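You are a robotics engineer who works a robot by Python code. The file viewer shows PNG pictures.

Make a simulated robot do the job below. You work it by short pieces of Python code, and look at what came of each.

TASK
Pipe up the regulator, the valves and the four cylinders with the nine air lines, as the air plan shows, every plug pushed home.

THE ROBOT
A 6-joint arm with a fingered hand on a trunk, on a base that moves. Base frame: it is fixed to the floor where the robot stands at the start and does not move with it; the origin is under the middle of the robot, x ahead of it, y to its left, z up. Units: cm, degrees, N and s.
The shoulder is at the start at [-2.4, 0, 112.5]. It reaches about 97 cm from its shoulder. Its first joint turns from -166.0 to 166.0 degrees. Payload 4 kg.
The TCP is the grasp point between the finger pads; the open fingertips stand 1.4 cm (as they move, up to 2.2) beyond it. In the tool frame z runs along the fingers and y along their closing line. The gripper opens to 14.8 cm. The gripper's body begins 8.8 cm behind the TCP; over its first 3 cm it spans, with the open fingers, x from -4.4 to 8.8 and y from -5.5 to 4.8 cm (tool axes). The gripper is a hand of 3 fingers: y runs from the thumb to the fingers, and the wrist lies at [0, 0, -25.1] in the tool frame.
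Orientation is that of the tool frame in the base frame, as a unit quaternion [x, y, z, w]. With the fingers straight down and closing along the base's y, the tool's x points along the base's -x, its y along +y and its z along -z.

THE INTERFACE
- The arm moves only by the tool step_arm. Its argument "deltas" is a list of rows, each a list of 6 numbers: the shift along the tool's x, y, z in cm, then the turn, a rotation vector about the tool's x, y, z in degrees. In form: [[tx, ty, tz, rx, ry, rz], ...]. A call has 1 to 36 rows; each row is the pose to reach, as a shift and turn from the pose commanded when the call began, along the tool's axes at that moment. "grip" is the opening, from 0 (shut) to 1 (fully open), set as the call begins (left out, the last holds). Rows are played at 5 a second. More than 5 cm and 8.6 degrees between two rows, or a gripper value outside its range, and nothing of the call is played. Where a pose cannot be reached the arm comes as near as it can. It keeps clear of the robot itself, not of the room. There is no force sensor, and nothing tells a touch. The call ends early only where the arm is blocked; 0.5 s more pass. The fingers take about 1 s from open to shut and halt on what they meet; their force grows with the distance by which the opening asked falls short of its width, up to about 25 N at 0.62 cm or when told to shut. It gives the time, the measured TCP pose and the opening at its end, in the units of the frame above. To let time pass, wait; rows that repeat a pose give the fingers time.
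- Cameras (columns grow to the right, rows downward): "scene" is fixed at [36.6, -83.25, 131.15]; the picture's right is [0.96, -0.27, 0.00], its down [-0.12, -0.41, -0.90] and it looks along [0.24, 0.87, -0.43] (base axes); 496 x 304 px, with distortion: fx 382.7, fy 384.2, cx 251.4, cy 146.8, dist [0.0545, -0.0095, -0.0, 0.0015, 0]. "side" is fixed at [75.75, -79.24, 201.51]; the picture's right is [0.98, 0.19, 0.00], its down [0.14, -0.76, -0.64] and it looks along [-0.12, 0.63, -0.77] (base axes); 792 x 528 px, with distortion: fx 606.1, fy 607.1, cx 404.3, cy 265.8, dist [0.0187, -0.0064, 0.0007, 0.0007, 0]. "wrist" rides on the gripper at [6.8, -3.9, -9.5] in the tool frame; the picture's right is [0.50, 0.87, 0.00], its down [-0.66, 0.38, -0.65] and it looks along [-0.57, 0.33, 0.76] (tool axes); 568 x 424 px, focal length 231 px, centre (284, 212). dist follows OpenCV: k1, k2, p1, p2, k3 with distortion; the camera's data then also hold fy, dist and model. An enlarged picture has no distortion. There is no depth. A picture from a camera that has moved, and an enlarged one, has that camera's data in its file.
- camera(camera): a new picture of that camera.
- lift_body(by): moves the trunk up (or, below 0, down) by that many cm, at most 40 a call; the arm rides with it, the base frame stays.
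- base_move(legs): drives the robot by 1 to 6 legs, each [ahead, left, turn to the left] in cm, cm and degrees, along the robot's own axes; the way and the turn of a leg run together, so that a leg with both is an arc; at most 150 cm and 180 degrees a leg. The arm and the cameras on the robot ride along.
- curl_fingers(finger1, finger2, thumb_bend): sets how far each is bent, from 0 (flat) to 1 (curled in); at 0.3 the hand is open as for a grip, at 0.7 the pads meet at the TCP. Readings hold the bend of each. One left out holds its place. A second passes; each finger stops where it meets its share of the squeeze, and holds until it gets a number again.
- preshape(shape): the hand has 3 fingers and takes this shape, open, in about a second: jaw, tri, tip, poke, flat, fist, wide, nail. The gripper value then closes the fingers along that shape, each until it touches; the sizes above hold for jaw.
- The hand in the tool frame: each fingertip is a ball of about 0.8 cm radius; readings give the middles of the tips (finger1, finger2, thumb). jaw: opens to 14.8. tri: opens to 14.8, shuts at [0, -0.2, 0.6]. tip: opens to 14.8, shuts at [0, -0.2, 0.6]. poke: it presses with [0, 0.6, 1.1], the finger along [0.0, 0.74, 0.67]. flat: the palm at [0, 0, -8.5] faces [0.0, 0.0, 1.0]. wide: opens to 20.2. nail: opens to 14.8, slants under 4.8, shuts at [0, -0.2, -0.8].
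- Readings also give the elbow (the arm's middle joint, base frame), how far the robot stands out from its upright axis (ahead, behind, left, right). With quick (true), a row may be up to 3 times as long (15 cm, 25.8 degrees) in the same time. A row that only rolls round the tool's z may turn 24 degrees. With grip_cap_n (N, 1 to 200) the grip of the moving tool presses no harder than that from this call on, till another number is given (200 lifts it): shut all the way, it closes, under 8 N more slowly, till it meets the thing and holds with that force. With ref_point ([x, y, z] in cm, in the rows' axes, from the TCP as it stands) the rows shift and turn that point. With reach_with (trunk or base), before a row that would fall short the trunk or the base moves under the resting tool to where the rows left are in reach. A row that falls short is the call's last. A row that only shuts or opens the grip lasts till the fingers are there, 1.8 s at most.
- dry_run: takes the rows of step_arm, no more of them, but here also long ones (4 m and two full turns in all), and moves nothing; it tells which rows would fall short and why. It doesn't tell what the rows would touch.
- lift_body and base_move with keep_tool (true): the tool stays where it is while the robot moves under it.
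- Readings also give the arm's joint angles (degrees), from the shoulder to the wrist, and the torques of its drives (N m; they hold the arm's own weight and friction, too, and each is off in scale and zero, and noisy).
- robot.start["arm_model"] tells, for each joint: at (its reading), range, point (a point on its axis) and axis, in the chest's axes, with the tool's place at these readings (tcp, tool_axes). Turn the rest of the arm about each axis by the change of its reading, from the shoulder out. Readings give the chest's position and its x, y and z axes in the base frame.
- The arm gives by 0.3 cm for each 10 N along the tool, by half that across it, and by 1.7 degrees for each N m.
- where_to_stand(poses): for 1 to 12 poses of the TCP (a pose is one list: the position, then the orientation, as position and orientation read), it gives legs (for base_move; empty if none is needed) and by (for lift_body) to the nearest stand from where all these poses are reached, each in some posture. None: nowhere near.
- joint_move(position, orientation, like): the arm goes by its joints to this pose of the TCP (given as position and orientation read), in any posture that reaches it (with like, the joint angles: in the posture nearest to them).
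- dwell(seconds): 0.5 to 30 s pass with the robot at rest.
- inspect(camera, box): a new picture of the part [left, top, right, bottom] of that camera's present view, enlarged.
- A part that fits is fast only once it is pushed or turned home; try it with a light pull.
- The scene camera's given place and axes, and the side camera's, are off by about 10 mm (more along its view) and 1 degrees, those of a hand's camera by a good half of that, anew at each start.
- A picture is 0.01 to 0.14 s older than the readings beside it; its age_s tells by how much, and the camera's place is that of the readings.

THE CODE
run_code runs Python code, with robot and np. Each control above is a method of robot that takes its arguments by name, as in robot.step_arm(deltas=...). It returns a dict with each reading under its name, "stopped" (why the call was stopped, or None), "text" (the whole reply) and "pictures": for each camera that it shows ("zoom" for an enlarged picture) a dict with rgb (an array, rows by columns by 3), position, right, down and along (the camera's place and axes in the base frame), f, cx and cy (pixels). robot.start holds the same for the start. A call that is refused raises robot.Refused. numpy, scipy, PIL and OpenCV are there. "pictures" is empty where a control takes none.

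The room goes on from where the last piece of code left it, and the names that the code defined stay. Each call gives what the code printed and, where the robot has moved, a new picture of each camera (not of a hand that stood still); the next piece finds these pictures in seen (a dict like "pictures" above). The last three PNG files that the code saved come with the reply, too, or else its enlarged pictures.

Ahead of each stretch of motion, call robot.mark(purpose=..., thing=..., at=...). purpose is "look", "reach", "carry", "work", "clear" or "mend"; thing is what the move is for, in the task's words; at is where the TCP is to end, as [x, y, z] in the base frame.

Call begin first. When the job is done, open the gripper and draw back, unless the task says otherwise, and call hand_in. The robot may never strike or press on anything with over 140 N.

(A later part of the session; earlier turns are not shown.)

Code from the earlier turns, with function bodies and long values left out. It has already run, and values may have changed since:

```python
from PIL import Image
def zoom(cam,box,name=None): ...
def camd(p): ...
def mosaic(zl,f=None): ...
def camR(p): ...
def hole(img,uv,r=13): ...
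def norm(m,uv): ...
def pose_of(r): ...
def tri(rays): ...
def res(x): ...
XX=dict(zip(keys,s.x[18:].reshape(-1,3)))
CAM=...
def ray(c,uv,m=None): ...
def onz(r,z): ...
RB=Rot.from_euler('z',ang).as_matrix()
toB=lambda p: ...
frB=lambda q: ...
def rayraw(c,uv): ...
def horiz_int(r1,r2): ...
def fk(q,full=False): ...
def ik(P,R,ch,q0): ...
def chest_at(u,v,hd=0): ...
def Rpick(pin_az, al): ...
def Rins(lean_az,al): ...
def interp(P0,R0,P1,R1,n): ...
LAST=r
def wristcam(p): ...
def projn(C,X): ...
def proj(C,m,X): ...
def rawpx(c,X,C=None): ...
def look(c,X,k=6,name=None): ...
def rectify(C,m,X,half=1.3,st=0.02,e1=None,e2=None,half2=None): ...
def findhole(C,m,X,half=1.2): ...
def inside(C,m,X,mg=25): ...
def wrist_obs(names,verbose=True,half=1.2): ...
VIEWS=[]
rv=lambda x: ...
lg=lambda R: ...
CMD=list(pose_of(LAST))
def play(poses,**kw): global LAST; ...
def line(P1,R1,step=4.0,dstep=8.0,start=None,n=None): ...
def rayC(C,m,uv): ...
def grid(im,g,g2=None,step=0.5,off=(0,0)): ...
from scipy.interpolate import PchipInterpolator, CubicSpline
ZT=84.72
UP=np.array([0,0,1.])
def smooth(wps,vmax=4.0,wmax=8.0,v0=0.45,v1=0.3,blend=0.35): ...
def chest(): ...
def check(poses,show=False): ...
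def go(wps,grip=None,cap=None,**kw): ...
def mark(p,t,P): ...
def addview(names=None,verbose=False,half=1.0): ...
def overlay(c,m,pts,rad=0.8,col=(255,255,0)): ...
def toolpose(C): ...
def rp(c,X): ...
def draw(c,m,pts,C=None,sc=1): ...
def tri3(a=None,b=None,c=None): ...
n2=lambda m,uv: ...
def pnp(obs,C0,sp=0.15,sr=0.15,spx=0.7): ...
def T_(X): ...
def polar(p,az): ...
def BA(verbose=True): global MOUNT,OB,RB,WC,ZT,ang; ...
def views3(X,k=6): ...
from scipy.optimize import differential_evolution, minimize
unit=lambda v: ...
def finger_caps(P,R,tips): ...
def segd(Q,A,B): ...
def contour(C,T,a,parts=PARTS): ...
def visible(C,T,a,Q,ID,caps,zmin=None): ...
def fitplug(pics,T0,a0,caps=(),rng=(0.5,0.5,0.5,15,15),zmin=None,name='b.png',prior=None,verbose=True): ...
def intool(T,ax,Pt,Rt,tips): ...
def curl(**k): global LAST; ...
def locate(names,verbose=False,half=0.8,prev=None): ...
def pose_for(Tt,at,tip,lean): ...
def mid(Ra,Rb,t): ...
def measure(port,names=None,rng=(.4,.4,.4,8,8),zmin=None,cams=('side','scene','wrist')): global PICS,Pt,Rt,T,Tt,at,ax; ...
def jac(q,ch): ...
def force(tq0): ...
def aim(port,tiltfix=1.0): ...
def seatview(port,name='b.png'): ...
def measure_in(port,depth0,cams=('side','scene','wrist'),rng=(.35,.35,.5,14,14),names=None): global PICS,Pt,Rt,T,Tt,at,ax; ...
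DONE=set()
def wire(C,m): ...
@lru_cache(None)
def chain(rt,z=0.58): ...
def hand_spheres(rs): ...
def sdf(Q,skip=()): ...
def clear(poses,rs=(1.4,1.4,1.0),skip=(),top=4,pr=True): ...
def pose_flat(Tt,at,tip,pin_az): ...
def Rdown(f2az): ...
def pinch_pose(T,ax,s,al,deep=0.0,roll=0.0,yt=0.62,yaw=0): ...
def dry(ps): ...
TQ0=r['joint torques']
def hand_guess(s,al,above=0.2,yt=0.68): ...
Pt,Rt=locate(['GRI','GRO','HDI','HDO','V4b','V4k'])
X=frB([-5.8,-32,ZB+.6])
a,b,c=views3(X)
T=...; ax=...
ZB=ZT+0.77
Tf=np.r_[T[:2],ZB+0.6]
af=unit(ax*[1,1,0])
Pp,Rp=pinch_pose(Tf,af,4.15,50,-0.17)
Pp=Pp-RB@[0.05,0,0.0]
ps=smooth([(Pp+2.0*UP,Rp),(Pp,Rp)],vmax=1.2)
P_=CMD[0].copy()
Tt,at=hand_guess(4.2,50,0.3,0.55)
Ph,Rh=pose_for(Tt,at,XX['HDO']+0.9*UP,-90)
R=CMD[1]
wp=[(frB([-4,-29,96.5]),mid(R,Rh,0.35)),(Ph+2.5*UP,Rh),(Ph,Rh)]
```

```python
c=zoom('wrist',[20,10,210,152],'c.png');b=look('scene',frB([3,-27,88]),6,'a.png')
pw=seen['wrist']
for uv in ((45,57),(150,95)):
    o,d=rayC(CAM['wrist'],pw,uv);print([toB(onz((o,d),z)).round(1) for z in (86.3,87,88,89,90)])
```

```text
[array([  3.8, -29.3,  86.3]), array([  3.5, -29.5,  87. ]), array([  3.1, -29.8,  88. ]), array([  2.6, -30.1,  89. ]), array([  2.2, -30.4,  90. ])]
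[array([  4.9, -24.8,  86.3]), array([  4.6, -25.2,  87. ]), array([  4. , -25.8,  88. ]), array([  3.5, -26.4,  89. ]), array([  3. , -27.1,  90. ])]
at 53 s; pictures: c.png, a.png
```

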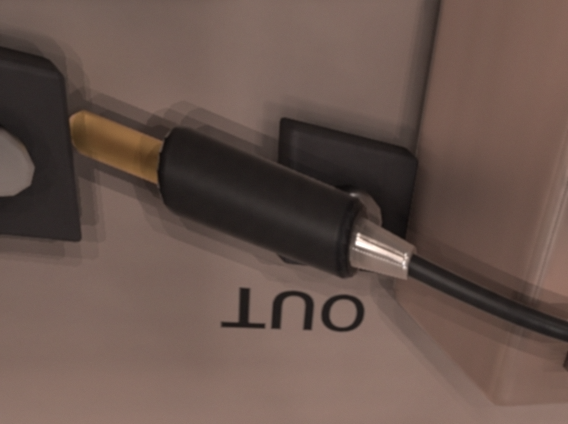

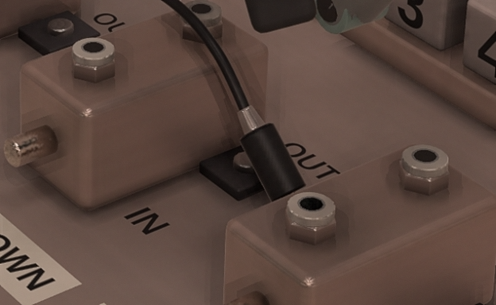

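```python
T0=frB([3.8,-29.3,86.15]);a0=unit(frB([3.5,-26.4,89.25])-T0)
T,ax=fitplug([(CAM['scene'],b),(CAM['wrist'],c)],T0,a0,[(frB([-1,-33.6,88.3]),frB([6,-33.6,88.3]),2.0),(XX['GRI']-.5*UP,XX['GRI'],.8)],rng=(.5,.5,.5,10,10))
print('incl',np.degrees(np.arcsin(ax[2])))
def centric_pose(T,ax,s,al,yaw=0,yt=0.0):
    return pinch_pose(T,ax,s,al,0,yaw,yt)
for al in (10,20,30,40):
  for s_ in (2.6,3.0):
    P,R=centric_pose(T,ax,s_,al);print(al,s_,end=' ');clear([(P-h*R[:,2],R) for h in (0,1,2,3)],(2.1,2.1,2.1),skip=('table',),top=4)
```

```text
fit x [ 0.088 -0.278 -0.102  1.627 -2.854] score [0.45, 0.41] n [50, 80] tip(B) [  3.845 -29.204  85.928] axis(B) [-0.046  0.719  0.693]
incl 43.88331025515822
10 2.6 clear: f1m-HD -1.42 @0 | f1m-portHDI -1.13 @2 | f2dT-HDfoot 0.03 @0 | f2d-portHDO 0.42 @3
10 3.0 clear: f1m-HD -1.54 @0 | f1m-portHDI -1.07 @2 | f2d-portHDO 0.24 @3 | f2dT-HDfoot 0.31 @0
20 2.6 clear: f1m-HD -1.00 @0 | f1m-portHDI -0.53 @1 | f2dT-HDfoot 0.18 @0 | f1dT-board 0.59 @0
20 3.0 clear: f1m-HD -1.09 @0 | f1m-portHDI -0.56 @0 | f2dT-HDfoot 0.46 @0 | f2d-portHDO 0.53 @3
30 2.6 clear: f1m-HD -0.61 @0 | f1m-portHDI 0.20 @0 | thd-GR 0.31 @0 | f2dT-HDfoot 0.35 @0
30 3.0 clear: f1m-HD -0.58 @0 | f1m-portHDI -0.00 @0 | f2dT-HDfoot 0.63 @0 | thd-GR 0.67 @0
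40 2.6 clear: thm-GR -0.20 @0 | f1m-HD 0.02 @0 | f2dT-HDfoot 0.53 @0 | thm-portGRO 0.65 @0
40 3.0 clear: f1m-HD -0.25 @0 | thm-GR 0.20 @0 | f1m-portHDI 0.67 @0 | f2dT-HDfoot 0.80 @0
at 53 s; pictures: b.png
```

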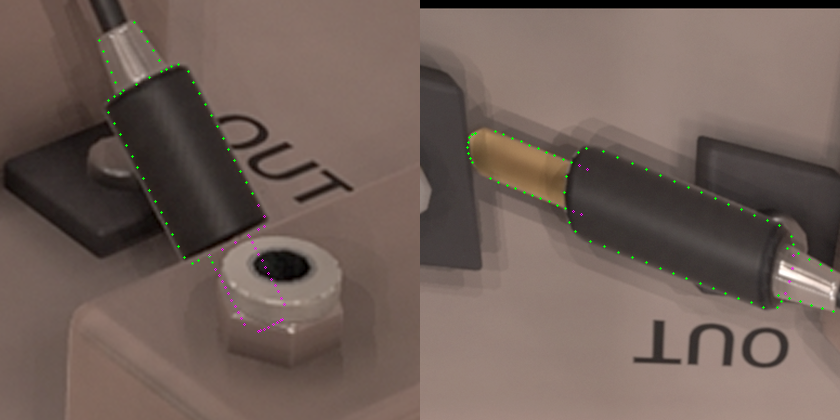

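```python
def dens(pts,st=0.3):
    pts=np.array(pts,float);L=np.r_[0,np.cumsum(np.linalg.norm(np.diff(pts,axis=0),axis=1))]
    return CubicSpline(L,pts)(np.arange(0,L[-1],st))
LINES={'k1':dens([toB(T+4.4*ax),(3.5,-24.5,90.1),(3.0,-22.4,90.7),(2.2,-20,91),(0.5,-15,91)])}
AZ=np.radians([30,150,-90]);EV=np.c_[np.cos(AZ),np.sin(AZ),np.zeros(3)]
res_=[]
rng_=np.random.default_rng(0)
for i in range(4000):
    d=rng_.normal(size=3);d=unit(d-(d@ax)*ax);al=rng_.uniform(0,38);z=rv(d*al)@-ax
    if z[2]>-0.7: continue
    x=unit(np.cross(UP+1e-3,z));R=rv(z*rng_.uniform(0,360))@np.array([x,np.cross(z,x),z]).T
    s_=rng_.uniform(2.5,3.2);P=T+s_*ax-R@[0,0,0.55]
    tips=P+(1.95*EV+[0,0,.58])@R.T;w=tips-T;dd=np.linalg.norm(w-np.outer(w@ax,ax),axis=1)
    if dd.min()<1.55 or (w@ax).max()>3.6: continue
    o=clear([(P,R),(P-1.5*z,R)],(1.95,1.95,1.95),skip=('table',),top=1,pr=False)[0]
    res_.append((o[1][0],al,s_,P,R,o))
res_.sort(key=lambda t:-t[0]+t[1]*0.01)
for c_,al,s_,P,R,o in res_[:14]:
    q,e=ik(P,R,chest(),[30,25,0,125,0,25,-60]);print('%.2f al %.0f s %.1f'%(c_,al,s_),o[0],o[1][1],'z',R[:,2]@RB,'thumb',-R[:,1]@RB,q.round())
```

```text
-0.39 al 32 s 2.9 HD f2d z [-0.031 -0.254 -0.967] thumb [ 0.08  -0.965  0.251] [ 21.  28.   0. 117. -26.  28. -92.]
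-0.42 al 30 s 2.6 HD f1d z [-0.009 -0.275 -0.961] thumb [-0.915  0.39  -0.103] [ 21.  27.   0. 118. -30.  25.  30.]
-0.41 al 33 s 3.0 HD f2m z [ 0.039 -0.224 -0.974] thumb [ 0.826  0.556 -0.095] [ 23.  26.   0. 119. -22.  22. 143.]
-0.39 al 36 s 3.0 HD thd z [-0.083 -0.186 -0.979] thumb [ 0.791  0.586 -0.178] [ 23.  29.   0. 113. -16.  33. 135.]
-0.40 al 36 s 3.0 HD f1d z [-0.036 -0.172 -0.984] thumb [-0.927  0.373 -0.031] [ 24.  28.   0. 115. -14.  29.  11.]
-0.53 al 27 s 2.5 HD f1d z [-0.299 -0.435 -0.849] thumb [-0.934  0.315  0.168] [ 13.  36.   0. 105. -37.  50.  32.]
-0.56 al 25 s 2.6 HD f1m z [-0.07  -0.368 -0.927] thumb [ 0.123 -0.926  0.358] [ 17.  29.   0. 116. -40.  31. -78.]
-0.61 al 23 s 2.5 HD thd z [-0.256 -0.501 -0.827] thumb [ 0.655  0.539 -0.53 ] [ 12.  36.   0. 108. 136. -48. -19.]
-0.50 al 35 s 2.7 HD thm z [ 0.012 -0.188 -0.982] thumb [ 0.767  0.632 -0.112] [ 24.  27.   0. 117. -16.  25. 131.]
-0.48 al 37 s 2.7 HD thm z [-0.137 -0.173 -0.975] thumb [-0.841  0.54   0.022] [ 23.  31.   0. 110. -15.  37.  23.]
-0.51 al 35 s 2.7 HD f1d z [-0.275 -0.268 -0.923] thumb [-0.934  0.301  0.19 ] [ 18.  34.   0. 104. -24.  47.  16.]
-0.59 al 30 s 2.6 HD f1m z [-0.105 -0.292 -0.951] thumb [-0.009 -0.956  0.295] [ 19.  30.   0. 113. -29.  33. -83.]
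-0.70 al 20 s 3.0 HD thd z [-0.075 -0.451 -0.89 ] thumb [ 0.786  0.522 -0.33 ] [ 14.  29.   0. 117. 130. -34.  -7.]
-0.61 al 31 s 2.7 HD thm z [-0.22  -0.307 -0.926] thumb [-0.867  0.496  0.041] [ 18.  33.   0. 108. -28.  43.  34.]
at 53 s; pictures: none, as the robot has not moved
```

```python
def cand(x):
    P,R=pinch_pose(T,ax,x[0],x[1],0,x[2],x[3]);pc=P+R@[0,x[3],.52]
    R=R@rv([0,0,x[4]]);return pc-R@[0,x[3],.52],R
def cost(x,det=False):
    P,R=cand(x);rs=(1.85,1.85,1.9)
    tips=P+(np.array(rs)[:,None]*EV+[0,0,.58])@R.T;w=tips-T;sv=w@ax;W=w-np.outer(sv,ax);dd=np.linalg.norm(W,axis=1)
    o=clear([(P,R),(P+1.0*UP,R)],rs,skip=('table',),top=4,pr=det)
    if det: print('s',sv,'dist',dd,'z',R[:,2]@RB)
    return -min(o[0][1][0],0.3)+3*max(0,1.45-dd.min())+max(0,sv.max()-3.3)+0.008*x[1]+0.5*x[3]
s=differential_evolution(cost,[(2.0,3.2),(15,48),(-35,35),(0,0.45),(-40,40)],popsize=10,maxiter=25,seed=0,polish=False);print(s.x,s.fun);cost(s.x,True)
```

```text
[  2.413  35.619 -13.626   0.014   9.083] 0.20025658338454663
clear: f2m-HD 0.09 @0 | thm-GR 0.10 @0 | f2dT-HDfoot 0.11 @0 | f2dT-board 0.52 @0
s [3.036 2.741 1.264] dist [1.736 1.815 1.531] z [-0.125 -0.202 -0.971]
at 53 s; pictures: none, as the robot has not moved
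```

```python
s=differential_evolution(cost,[(2.7,2.75),(15,42),(-35,35),(0,0.3),(-40,40)],popsize=10,maxiter=20,seed=0,polish=False);print(s.x,s.fun);cost(s.x,True)
Pg,Rg=cand(s.x);Pg=Pg-RB@[0.05,0,0.05]
wp=[(frB([4,-27,96]),mid(CMD[1],Rg,0.7)),(Pg+5*UP,Rg),(Pg+2.2*UP,Rg)]
ps=smooth(wp,vmax=2.5);clear(ps,(1.85,1.85,1.85),skip=('table',))
mark('mend','fallen black plug',Pg)
r=go(wp,grip=0.145,cap=14,vmax=2.5)
Pt,Rt=locate(['GRI','GRO','HDI','HDO','V4b','V4k','V3b','V3k'])
a,b,c=views3(T+3*ax)
```

```text
[  2.716  35.97  -22.025   0.243  15.188] 0.24094758358937515
clear: f1m-HD 0.17 @0 | thd-GR 0.17 @0 | f2dT-HDfoot 0.22 @0 | f2dT-board 0.63 @0
s [3.301 2.807 1.453] dist [1.641 1.74  1.732] z [-0.207 -0.219 -0.953]
clear: f2d-HD 0.30 @10 | f2dT-linek1 0.62 @10 | thd-GR 1.37 @10 | thd-portGRO 1.70 @10
rows 11 ik err 0.00 min [  21.   26.    0.   91.  -19.   45. -151.] max [  42.   40.    0.  107.   37.   83. -101.] end [  21.   30.    0.  107.  -19.   45. -101.]
t 55.9 stopped None TCP(B) [  3.927 -27.534  90.47 ] err [ 0.122 -0.161 -0.035] [-0.09  -0.061  0.051] gap 1.96
  tips [[1.6, 0.97, 0.61], [-1.64, 1.0, 0.54], [-0.07, -1.78, 0.57]] q [20.7, 30.0, 0.0, 106.7, -19.4, 44.6, -100.9] tq [1.56, -19.06, -0.21, -5.63, -0.29, 0.03, 0.04]
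seen ['GRI', 'GRO', 'HDO', 'V4b', 'V4k', 'V3b']
pnp 6 maxerr 0.45 bad []
true-cmd [ 0.084 -0.078  0.051] [-0.096 -0.021 -0.036]
at 56 s; pictures: scene, wrist, side, a.png, c.png
```

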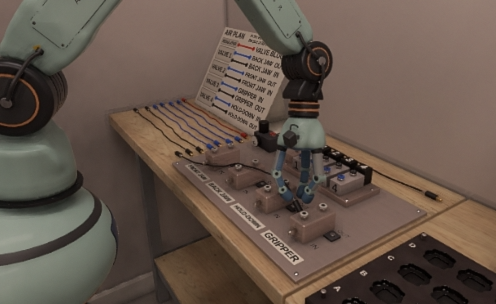

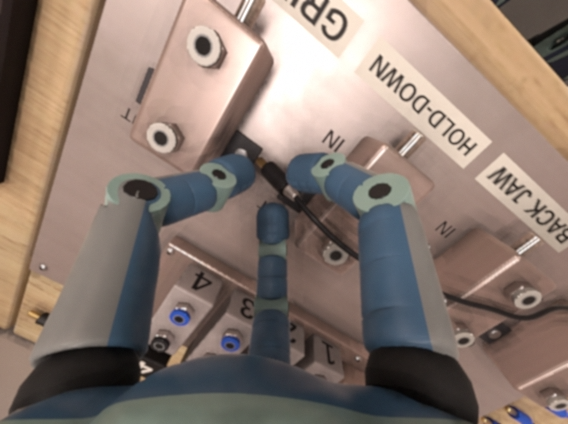

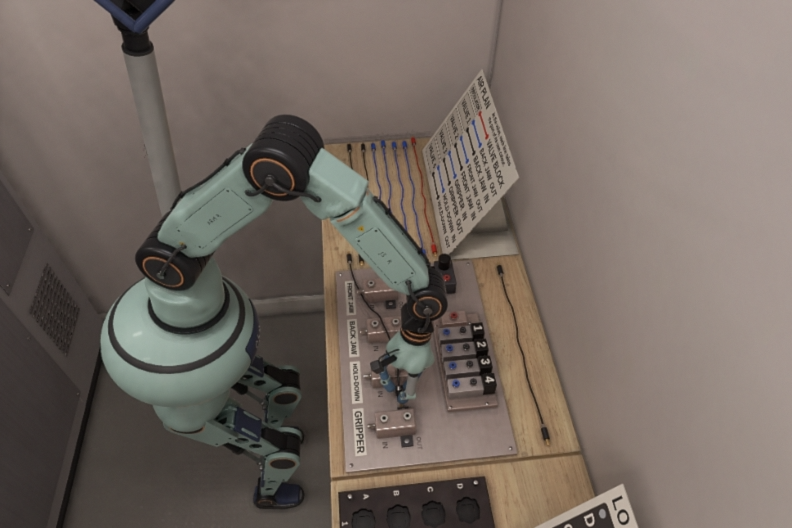

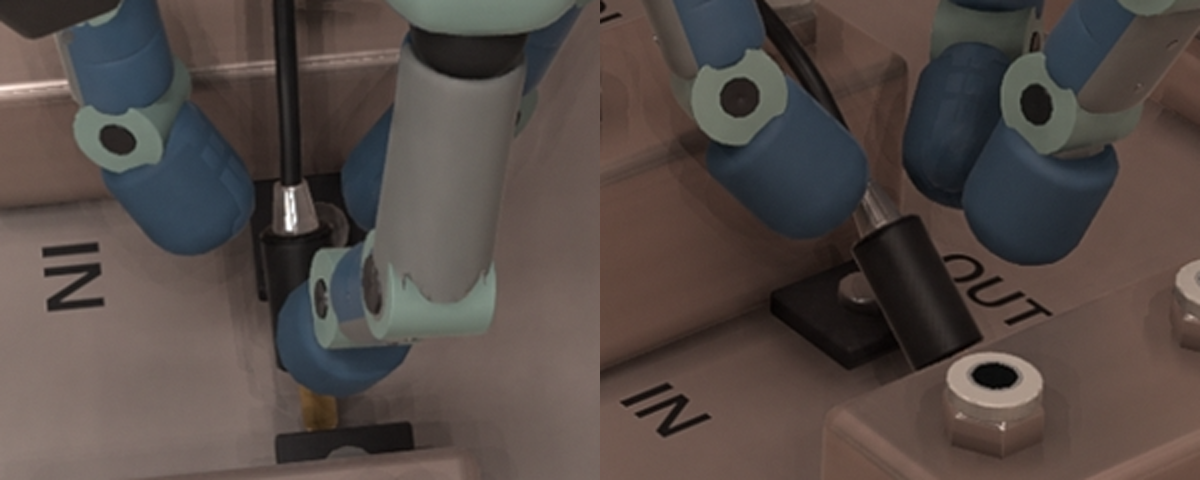

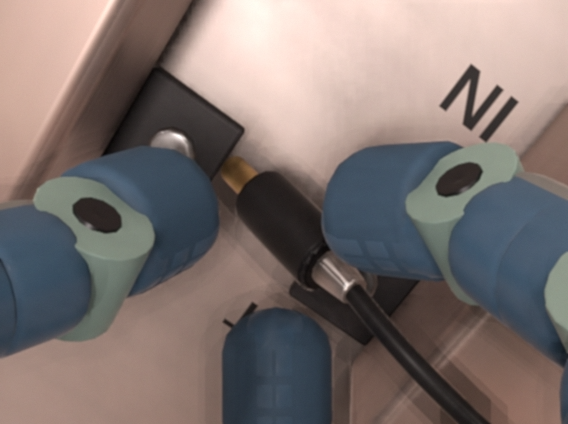

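```python
TQ0=LAST['joint torques'];Pg2=Pg+RB@[-0.03,0.08,0]
r=play([(Pg2+h*UP,Rg) for h in (1.5,0.6,0.1,0)]);print('F',force(TQ0))
r=play([tuple(CMD)]*3,grip=0,grip_cap_n=14);print('F',force(TQ0))
mark('carry','first black air line to HOLD-DOWN OUT',XX['HDO']+3*UP)
r=play([(Pg2+h*UP,Rg) for h in (0.4,1.4,2.8,4.0,4.6)])
Tt=Rg.T@(T-Pg);at=Rg.T@ax;print(Tt,at)
cc=Tt+2.6*at;at=unit(at+[0,0,-0.8]);Tt=cc-2.6*at
measure('HDO',rng=(.7,.7,.5,22,22))
```

```text
t 57.1 stopped None TCP(B) [  3.858 -27.178  88.36 ] err [0.083 0.114 0.055] [-0.09  -0.061  0.051] gap 1.96
  tips [[1.6, 0.97, 0.61], [-1.64, 1.0, 0.54], [-0.07, -1.78, 0.57]] q [20.4, 32.4, 0.0, 107.1, -20.3, 42.2, -99.3] tq [1.1, -18.95, -0.21, -5.46, -0.29, 0.01, 0.14]
F [-0.026 -0.204  0.304]
t 58.3 stopped None TCP(B) [  3.861 -27.169  88.35 ] err [0.086 0.124 0.045] [-0.09  -0.061  0.051] gap 1.03
  tips [[1.11, 0.49, 0.48], [-1.15, 0.57, 0.46], [-0.07, -0.99, 0.51]] q [20.4, 32.4, 0.0, 107.1, -20.4, 42.1, -99.2] tq [1.22, -18.73, -0.25, -5.82, -0.22, 0.07, 0.07]
F [-0.056 -0.512 -0.294]
t 59.8 stopped None TCP(B) [  3.756 -27.304  92.93 ] err [-0.018 -0.011  0.025] [-0.102 -0.173  0.065] gap 1.03
  tips [[1.11, 0.49, 0.48], [-1.06, 0.67, 0.52], [-0.07, -0.99, 0.51]] q [20.8, 27.2, 0.0, 106.6, -18.5, 47.3, -102.3] tq [1.03, -17.65, -0.13, -6.58, -0.29, 0.11, 0.13]
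[-0.455 -1.312  2.66 ] [ 0.154  0.567 -0.809]
seen ['HDO', 'V3b', 'GRO', 'V4b', 'GRI', 'BJI', 'V1b', 'V3k']
pnp 8 maxerr 0.38 bad []
true-cmd [ 0.04  -0.073  0.033] [-0.038 -0.033 -0.036]
fit x [-0.195  0.121  0.109 10.193 -0.763] score [0.32, 0.35, 0.37] n [25, 54, 17] tip(B) [  3.7   -28.97   90.467] axis(B) [0.055 0.664 0.745]
tip in tool [-0.341 -1.053  2.733] axis [ 0.071  0.491 -0.868] alpha 29.747115550287763
  s 2.82 dist 1.28 x 1.25 above -0.23
  s 2.72 dist 1.00 x -0.91 above -0.41
  s 1.98 dist 1.05 x 0.13 above 1.04
moved in hand [-0.052 -0.355 -0.266] 10.115130972245394  tip-port [-0.901 -6.575 -0.365] tilt [ 3.174 38.067]
at 60 s; pictures: scene, wrist, side, b.png
```

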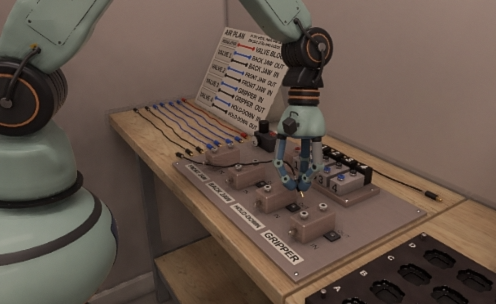

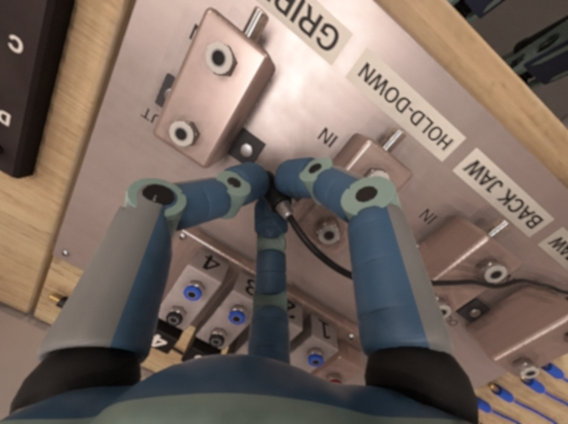

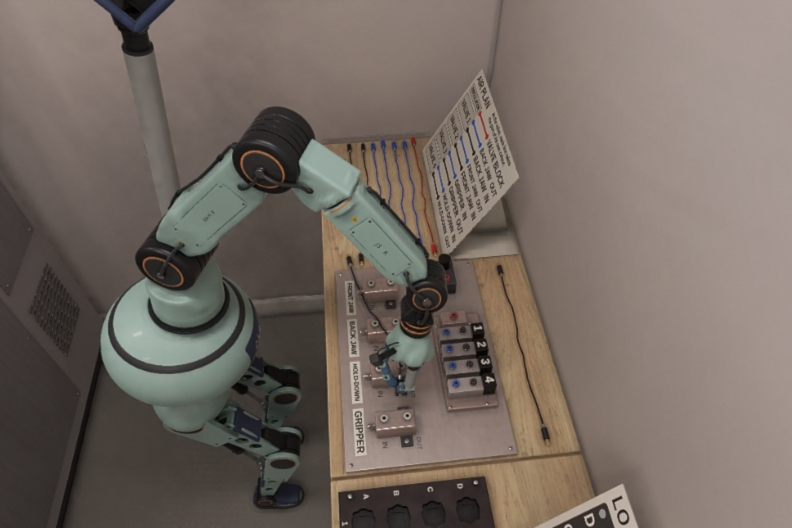

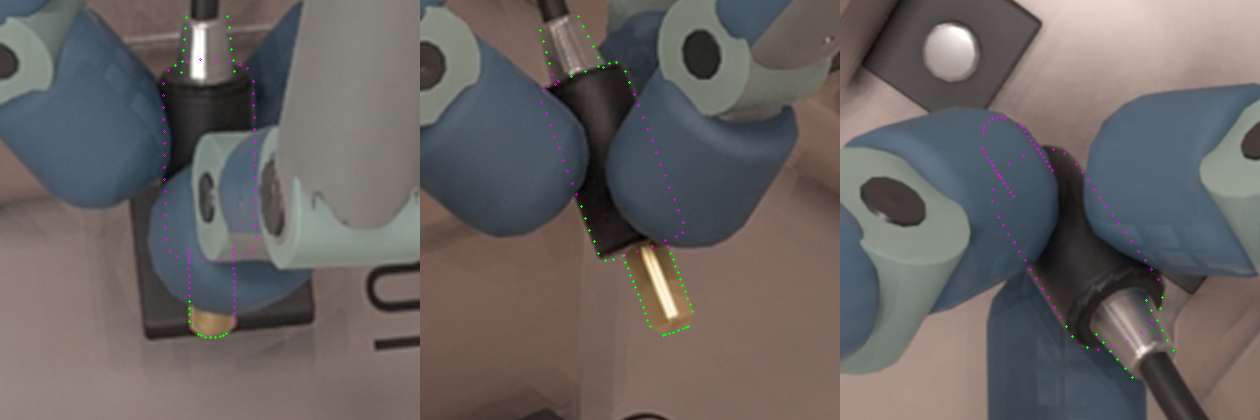

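```python
LINES={}
Ph,Rh=pose_for(Tt,at,XX['HDO']+0.8*UP,-88);R=CMD[1]
wp=[(Ph+1.8*UP-1.5*RB[:,1],mid(R,Rh,.75)),(Ph,Rh)]
clear(smooth(wp)+[(Ph-2*UP,Rh)],(1.25,1.25,1.0),skip=('table',))
r=go(wp,vmax=3,wmax=7)
measure('HDO',rng=(.4,.4,.4,10,10))
```

```text
clear: thdT-portHDO -0.02 @8 | thdT-HD 0.92 @8 | f1d-portHDI 2.33 @8 | thd-GR 3.95 @0
rows 9 ik err 0.00 min [  22.   26.    0.  100.  -14.   48. -140.] max [  37.   32.    0.  106.   30.   65. -106.] end [  37.   32.    0.  101.   30.   65. -140.]
t 62.2 stopped None TCP(B) [  4.594 -22.792  94.67 ] err [0.165 0.018 0.125] [ 0.057 -0.002 -0.229] gap 1.01
  tips [[1.1, 0.61, 0.49], [-1.09, 0.73, 0.58], [0.0, -0.9, 0.44]] q [36.7, 31.8, 0.0, 100.5, 30.4, 65.2, -139.6] tq [2.23, -19.27, -0.15, -6.37, 0.27, 0.23, 0.06]
seen ['HDO', 'HDI', 'V3b', 'V2b', 'BJO', 'BJI', 'V3k']
pnp 7 maxerr 0.42 bad []
true-cmd [ 0.055 -0.038  0.115] [0.149 0.076 0.045]
fit x [-0.185 -0.191  0.232 -1.164 -1.911] score [0, 0.31, 0.35] n [0, 35, 25] tip(B) [  4.501 -22.586  91.979] axis(B) [-0.032 -0.023  0.999]
tip in tool [-0.189 -1.095  2.454] axis [ 0.102  0.469 -0.877] alpha 28.713234697593894
  s 2.65 dist 1.17 x 1.02 above -0.57
  s 2.41 dist 1.36 x -1.15 above -0.72
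  s 1.88 dist 0.78 x -0.00 above 0.77
moved in hand [ 0.152 -0.042 -0.279] 2.2363811627253387  tip-port [-0.099 -0.191  1.148] tilt [-1.834 -1.312]
at 62 s; pictures: scene, wrist, side, b.png
```

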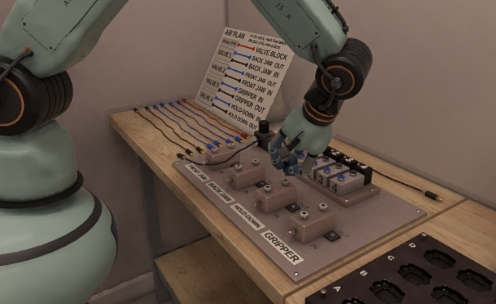

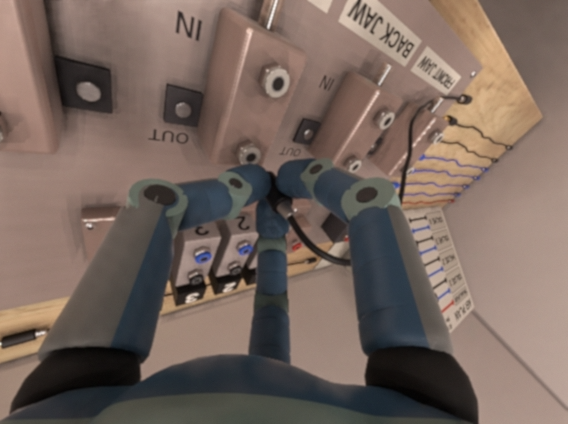

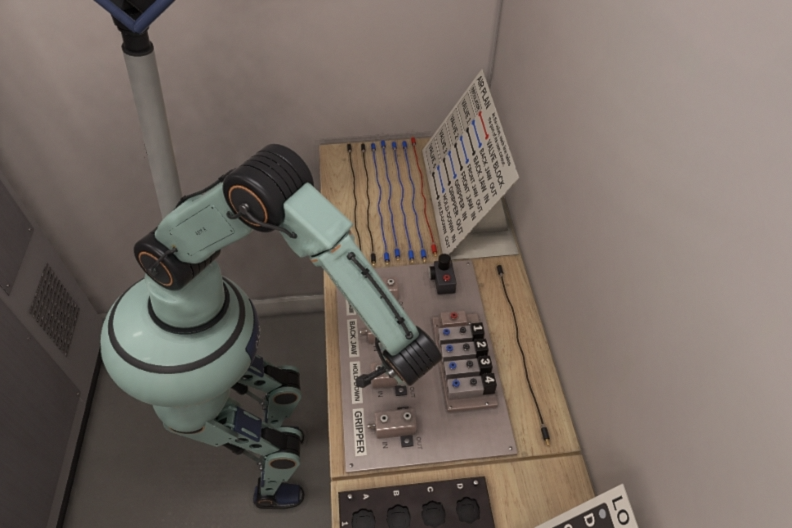

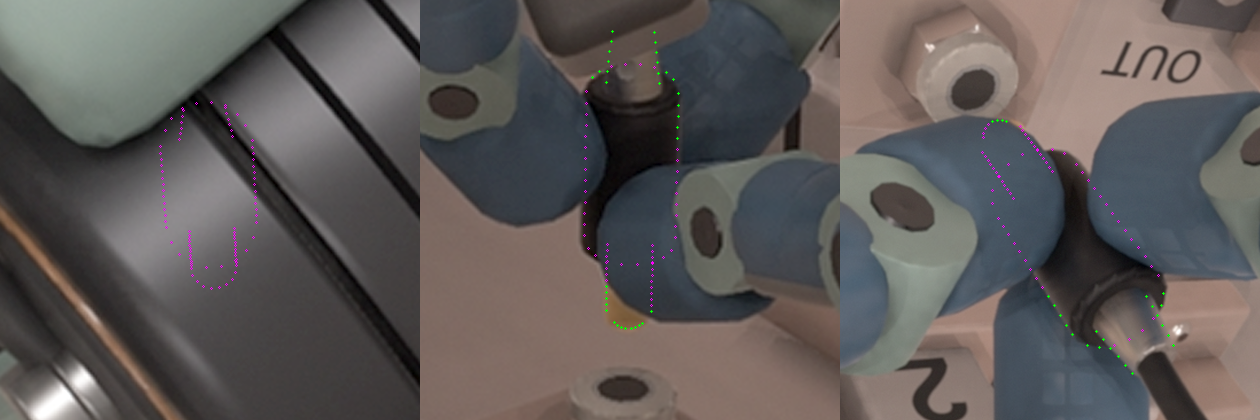

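```python
def refit(Tt0,at0,port,sp=0.07,sa=2.5,rng=(.3,.3,.3,7,7),zmin=None,cams=None,extra=()):
    global T,ax,Tt,at
    T0=Pt+Rt@Tt0;a0=Rt@at0;c0=T0+2.7*a0
    pri=lambda T,a:0.5*((np.linalg.norm(T+2.7*a-c0)/sp)**2+(np.degrees(np.linalg.norm(a-a0))/sa)**2)
    caps=[(A,B,r-0.1) for A,B,r in finger_caps(Pt,Rt,LAST['fingertips'])]+list(extra)
    T,ax=fitplug([(CAM[c],PICS[c]) for c in (cams or PICS)],T0,a0,caps,rng=rng,zmin=zmin,prior=pri)
    Tt,at=intool(T,ax,Pt,Rt,LAST['fingertips'])
    print('moved in hand',Tt-Tt0,np.degrees(np.arccos(min(1,at@at0))),' tip-port',(T-XX[port])@RB,'tilt',np.degrees(ax@RB)[:2])
refit(np.array([-0.30,-1.053,2.733]),unit([0.071,0.491,-0.868]),'HDO',cams=('scene','wrist'))
```

```text
fit x [ 0.076  0.023  0.032 -1.615 -0.867] score [0.36, 0.35] n [45, 34] tip(B) [  4.653 -22.311  91.783] axis(B) [-0.014 -0.031  0.999]
tip in tool [-0.329 -0.938  2.758] axis [ 0.084  0.465 -0.881] alpha 28.182103873290956
  s 2.84 dist 1.24 x 1.19 above -0.31
  s 2.63 dist 1.09 x -0.98 above -0.46
  s 2.09 dist 1.06 x 0.15 above 1.04
moved in hand [-0.029  0.115  0.025] 1.8322217192585228  tip-port [0.052 0.083 0.951] tilt [-0.797 -1.76 ]
at 62 s; pictures: b.png
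```

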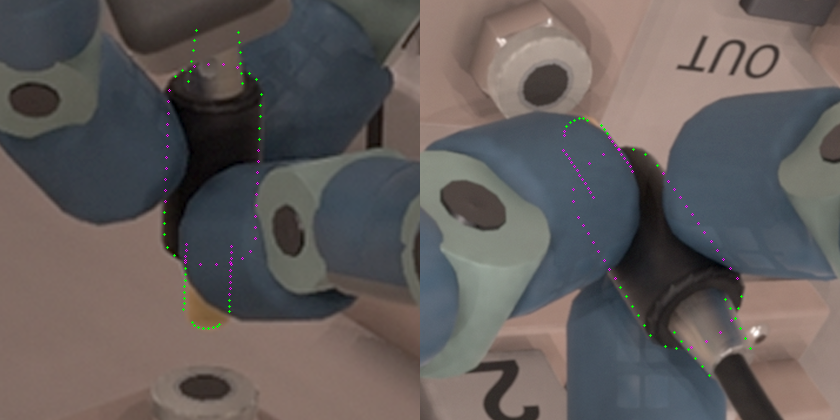

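```python
mark('work','push the black plug home in HOLD-DOWN OUT',CMD[0]-2.3*UP)
P0i,R0i=aim('HDO',1.0)
r=play([(P0i+UP*h,R0i) for h in (0.6,0.25,0.0,-0.15)],grip_cap_n=22);TQ0=r['joint torques']
for h in (-0.5,-0.75,-1.0):
    r=play([(P0i+UP*h,R0i)]);F=force(TQ0);print('h',h,'F',F)
    if F[2]>16: break
seatview('HDO')
```

```text
t 63.3 stopped None TCP(B) [  4.61  -22.807  93.52 ] err [0.195 0.    0.059] [-0.078 -0.088 -0.065] gap 1.02
  tips [[0.96, 0.67, 0.33], [-1.09, 0.56, 0.48], [-0.03, -0.83, 0.38]] q [35.8, 32.2, 0.0, 101.2, 29.2, 62.6, -138.4] tq [1.71, -19.84, -0.09, -5.79, 0.29, 0.34, 0.13]
t 64.1 stopped None TCP(B) [  4.41  -22.777  93.19 ] err [-0.005  0.03   0.079] [-0.101 -0.197 -0.092] gap 1.01
  tips [[0.96, 0.67, 0.33], [-1.06, 0.66, 0.54], [-0.03, -0.83, 0.38]] q [35.8, 32.5, 0.0, 101.3, 29.4, 62.3, -138.6] tq [1.74, -17.44, -0.21, -5.14, -0.04, 0.2, 0.13]
h -0.5 F [ 0.866 -0.149  3.27 ]
t 65.0 stopped None TCP(B) [  4.477 -22.934  93.1  ] err [ 0.062 -0.127  0.239] [-0.101 -0.197 -0.092] gap 1.01
  tips [[0.96, 0.67, 0.33], [-1.06, 0.66, 0.54], [-0.03, -0.83, 0.38]] q [35.9, 32.7, 0.0, 101.3, 29.4, 62.2, -138.7] tq [1.62, -17.13, 0.09, -5.27, 0.02, -0.01, 0.18]
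h -0.75 F [ 0.187 -0.05   4.222]
t 65.5 stopped None TCP(B) [  4.453 -22.874  92.87 ] err [ 0.039 -0.067  0.259] [ 0.008 -0.219 -0.1  ] gap 1.0
  tips [[0.96, 0.67, 0.33], [-1.06, 0.66, 0.54], [-0.03, -0.83, 0.38]] q [35.9, 32.9, 0.0, 101.2, 29.5, 62.0, -138.9] tq [1.68, -15.93, -0.16, -5.07, -0.16, -0.27, 0.06]
h -1.0 F [0.25  0.311 6.397]
at 65 s; pictures: scene, wrist, side, b.png
```

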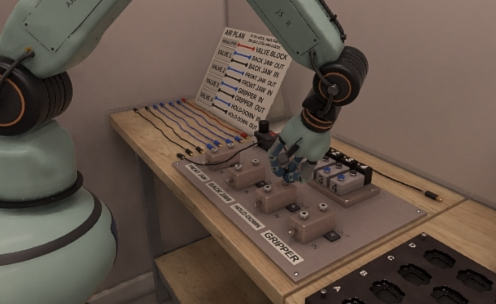

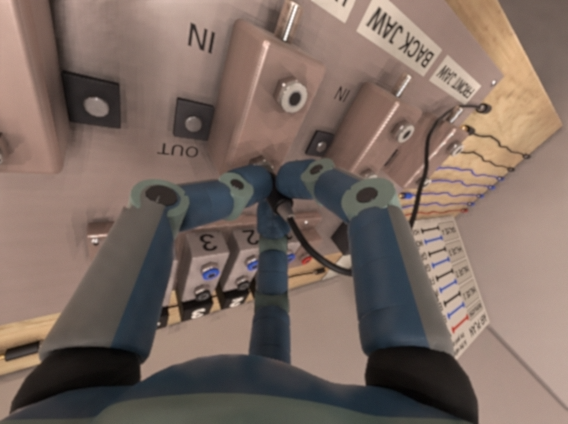

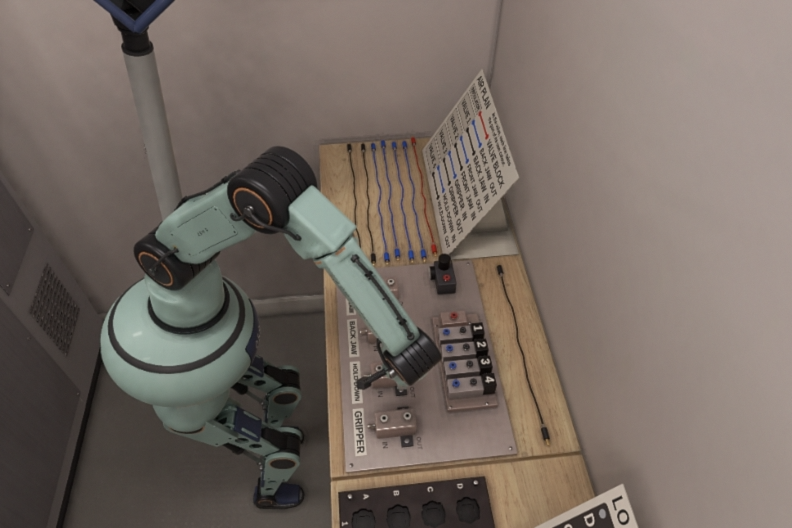

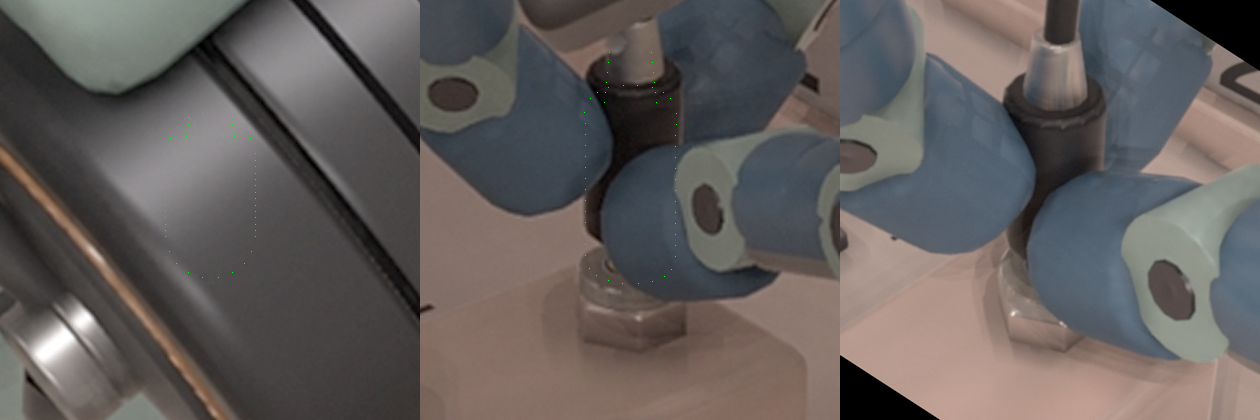

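```python
for h in (-1.25,-1.5,-1.75):
    r=play([(P0i+UP*h,R0i)]);F=force(TQ0);print('h',h,'F',F)
    if F[2]>18: break
seatview('HDO')
```

```text
t 65.9 stopped None TCP(B) [  4.386 -22.958  92.8  ] err [-0.029 -0.151  0.439] [ 0.008 -0.219 -0.1  ] gap 1.0
  tips [[1.02, 0.68, 0.51], [-1.06, 0.66, 0.54], [-0.03, -0.83, 0.38]] q [35.9, 33.1, 0.0, 101.1, 29.6, 62.0, -139.0] tq [1.99, -14.44, -0.07, -4.27, -0.37, -0.65, 0.14]
h -1.25 F [ 0.394  0.465 10.009]
t 66.5 stopped None TCP(B) [  4.433 -22.805  92.59 ] err [0.018 0.002 0.479] [ 0.008 -0.219 -0.1  ] gap 1.0
  tips [[1.02, 0.68, 0.51], [-1.15, 0.8, 0.56], [-0.03, -0.83, 0.38]] q [35.8, 33.4, 0.0, 101.1, 29.6, 61.7, -139.1] tq [0.45, -14.93, -0.25, -4.54, -0.07, -0.71, 0.07]
h -1.5 F [-1.04  -0.66  10.445]
t 67.2 stopped None TCP(B) [  4.458 -22.792  92.33 ] err [0.043 0.015 0.469] [ 0.008 -0.219 -0.1  ] gap 1.04
  tips [[1.02, 0.68, 0.51], [-1.15, 0.8, 0.56], [-0.03, -0.83, 0.38]] q [35.8, 33.7, 0.0, 101.1, 29.7, 61.5, -139.2] tq [0.72, -13.72, 0.01, -4.52, -0.07, -1.02, 0.08]
h -1.75 F [-1.614 -0.453 12.494]
at 67 s; pictures: scene, wrist, side, b.png
```

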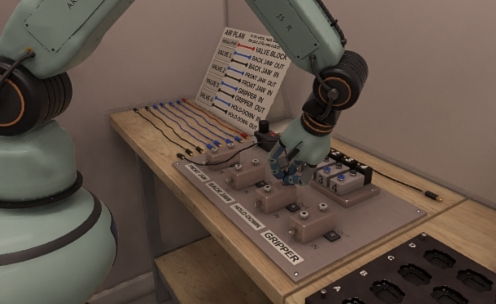

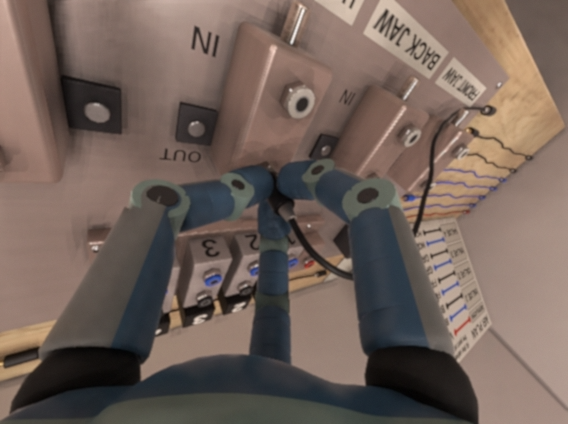

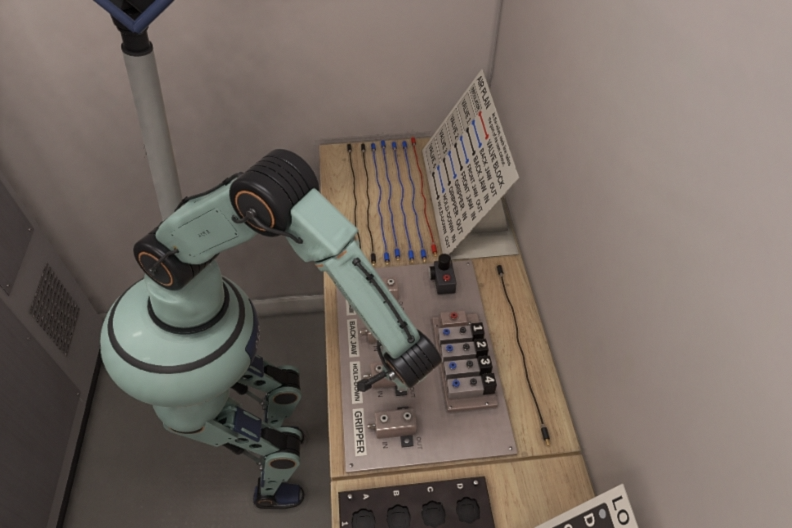

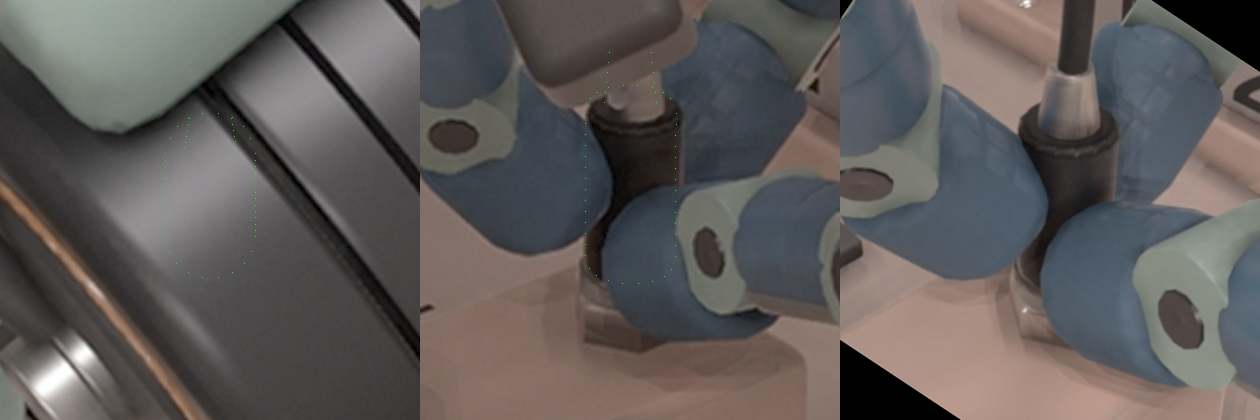

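```python
r=play([(P0i+UP*-2.0,R0i)]);print(force(TQ0))
seatview('HDO')
```

```text
t 67.9 stopped None TCP(B) [  4.406 -22.891  92.33 ] err [-0.008 -0.084  0.719] [ 0.095 -0.323 -0.244] gap 1.05
  tips [[0.99, 0.81, 0.47], [-0.97, 0.77, 0.57], [0.01, -0.69, 0.39]] q [35.9, 33.8, 0.0, 101.0, 29.8, 61.5, -139.4] tq [1.2, -11.0, 0.1, -3.23, -0.58, -1.47, 0.09]
[-0.524 -0.086 17.884]
at 68 s; pictures: scene, wrist, side, b.png
```

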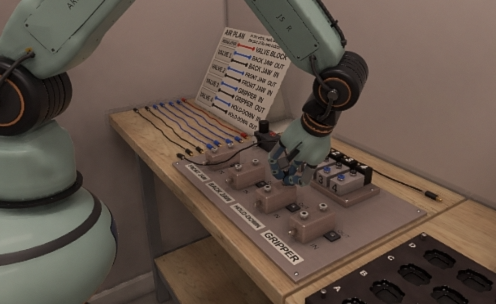

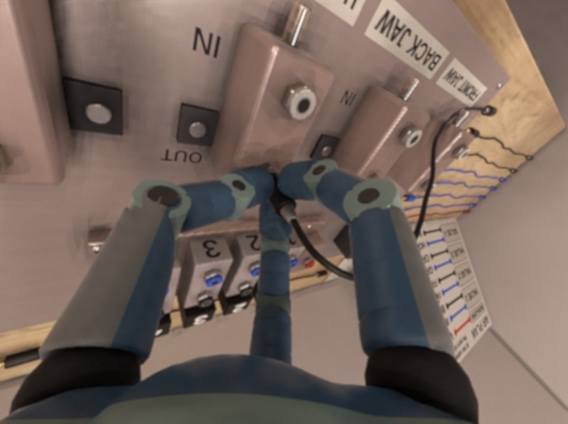

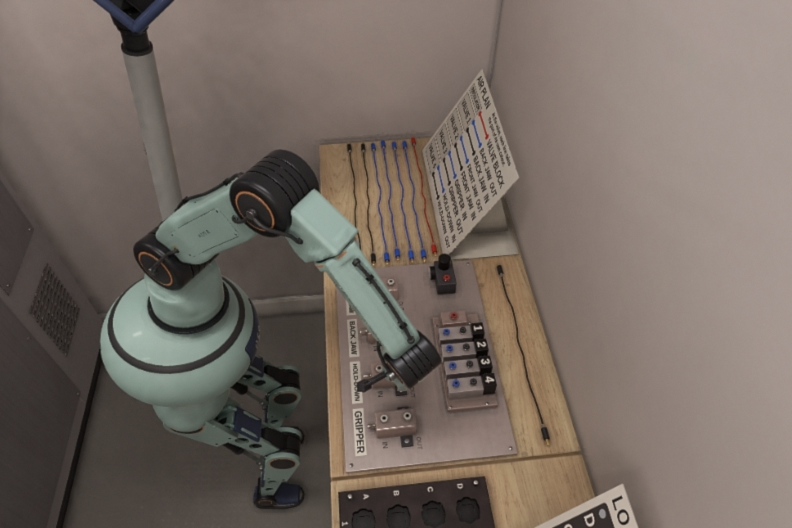

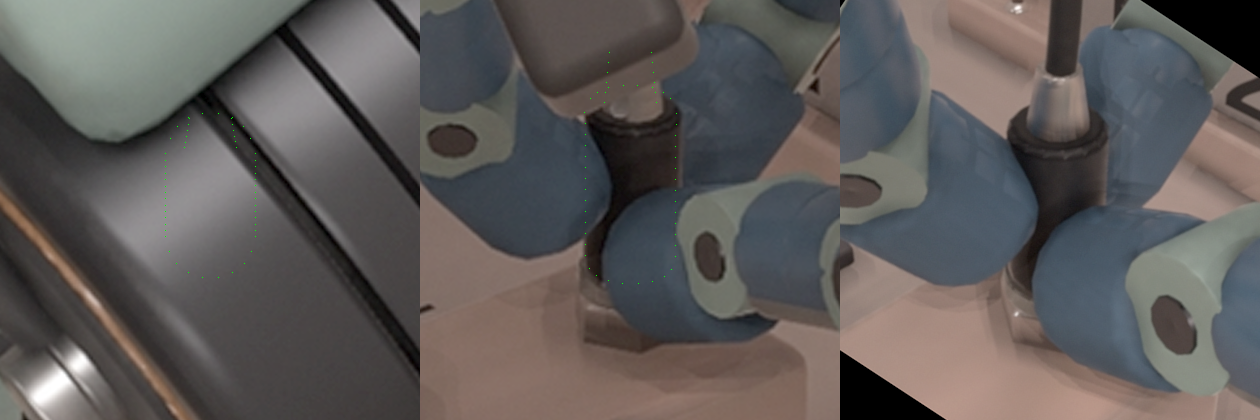

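```python
mark('work','light pull on the plug in HOLD-DOWN OUT',P0i-1.1*UP)
r=play([(P0i+UP*-1.4,R0i),(P0i+UP*-1.1,R0i)]);print(force(TQ0))
seatview('HDO')
```

```text
t 68.8 stopped None TCP(B) [  4.388 -22.781  92.39 ] err [-0.027  0.026 -0.121] [-0.346 -0.15  -0.088] gap 1.03
  tips [[0.98, 0.78, 0.36], [-1.07, 0.78, 0.53], [0.02, -0.82, 0.34]] q [35.7, 33.3, 0.0, 101.3, 29.5, 61.4, -138.9] tq [1.51, -20.94, 0.05, -6.55, 0.68, 0.63, 0.08]
[-0.867 -0.588 -2.933]
at 69 s; pictures: scene, wrist, side, b.png
```

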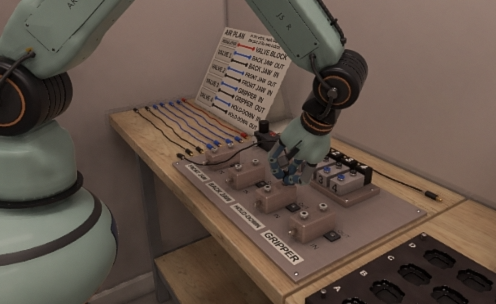

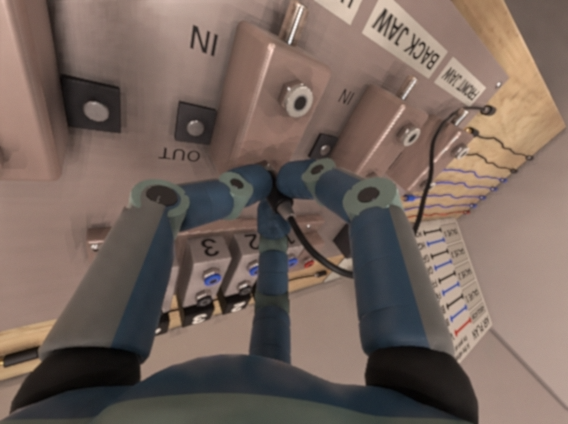

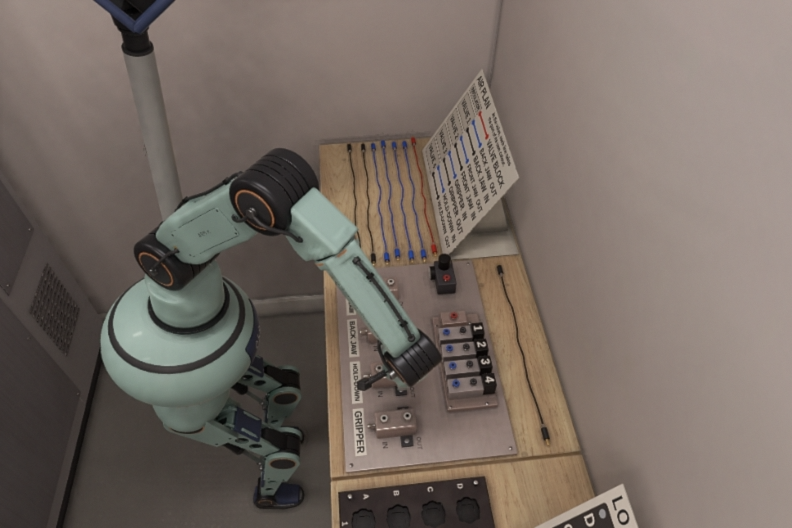

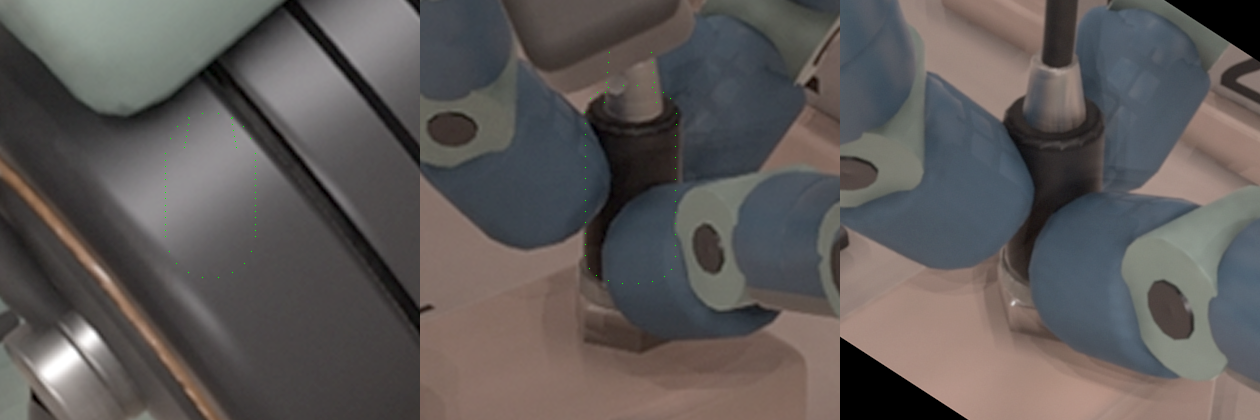

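```python
DONE.add('HDO')
R=CMD[1];P_=P0i-1.25*UP
back=-R[:,1]*[1,1,0];back=unit(back)
wp=[(P_+1.2*UP+0.1*back,R),(P_+3.2*UP+2.2*back,R),(P_+6*UP+4*back-2*RB[:,0],R)]
mark('clear','black plug in HOLD-DOWN OUT',wp[-1][0])
ps=[(P_,R)]+smooth(wp,vmax=2.5);clear(ps[1:],(2,2,2),skip=('table',))
r=play(ps,grip=0.165)
Image.fromarray(zoom('scene',[160,100,340,220])['rgb']).resize((992,608),Image.BICUBIC).save('a.png')
seatview('HDO')
```

```text
clear: f2dT-plugHDO 0.26 @0 | thdT-portHDO 1.34 @0 | thdT-HD 1.68 @0 | f1dT-portHDI 2.85 @0
t 70.5 stopped None TCP(B) [  1.975 -26.906  98.4  ] err [ 0.1   -0.135  0.039] [-0.173 -0.385 -0.267] gap 2.47
  tips [[1.6, 0.99, 0.56], [-1.67, 1.02, 0.45], [0.02, -2.07, 0.54]] q [41.7, 28.4, 0.0, 99.1, 26.0, 69.8, -139.7] tq [1.71, -17.88, 0.03, -7.05, 0.09, 0.34, 0.1]
at 70 s; pictures: scene, wrist, side, a.png, b.png
```

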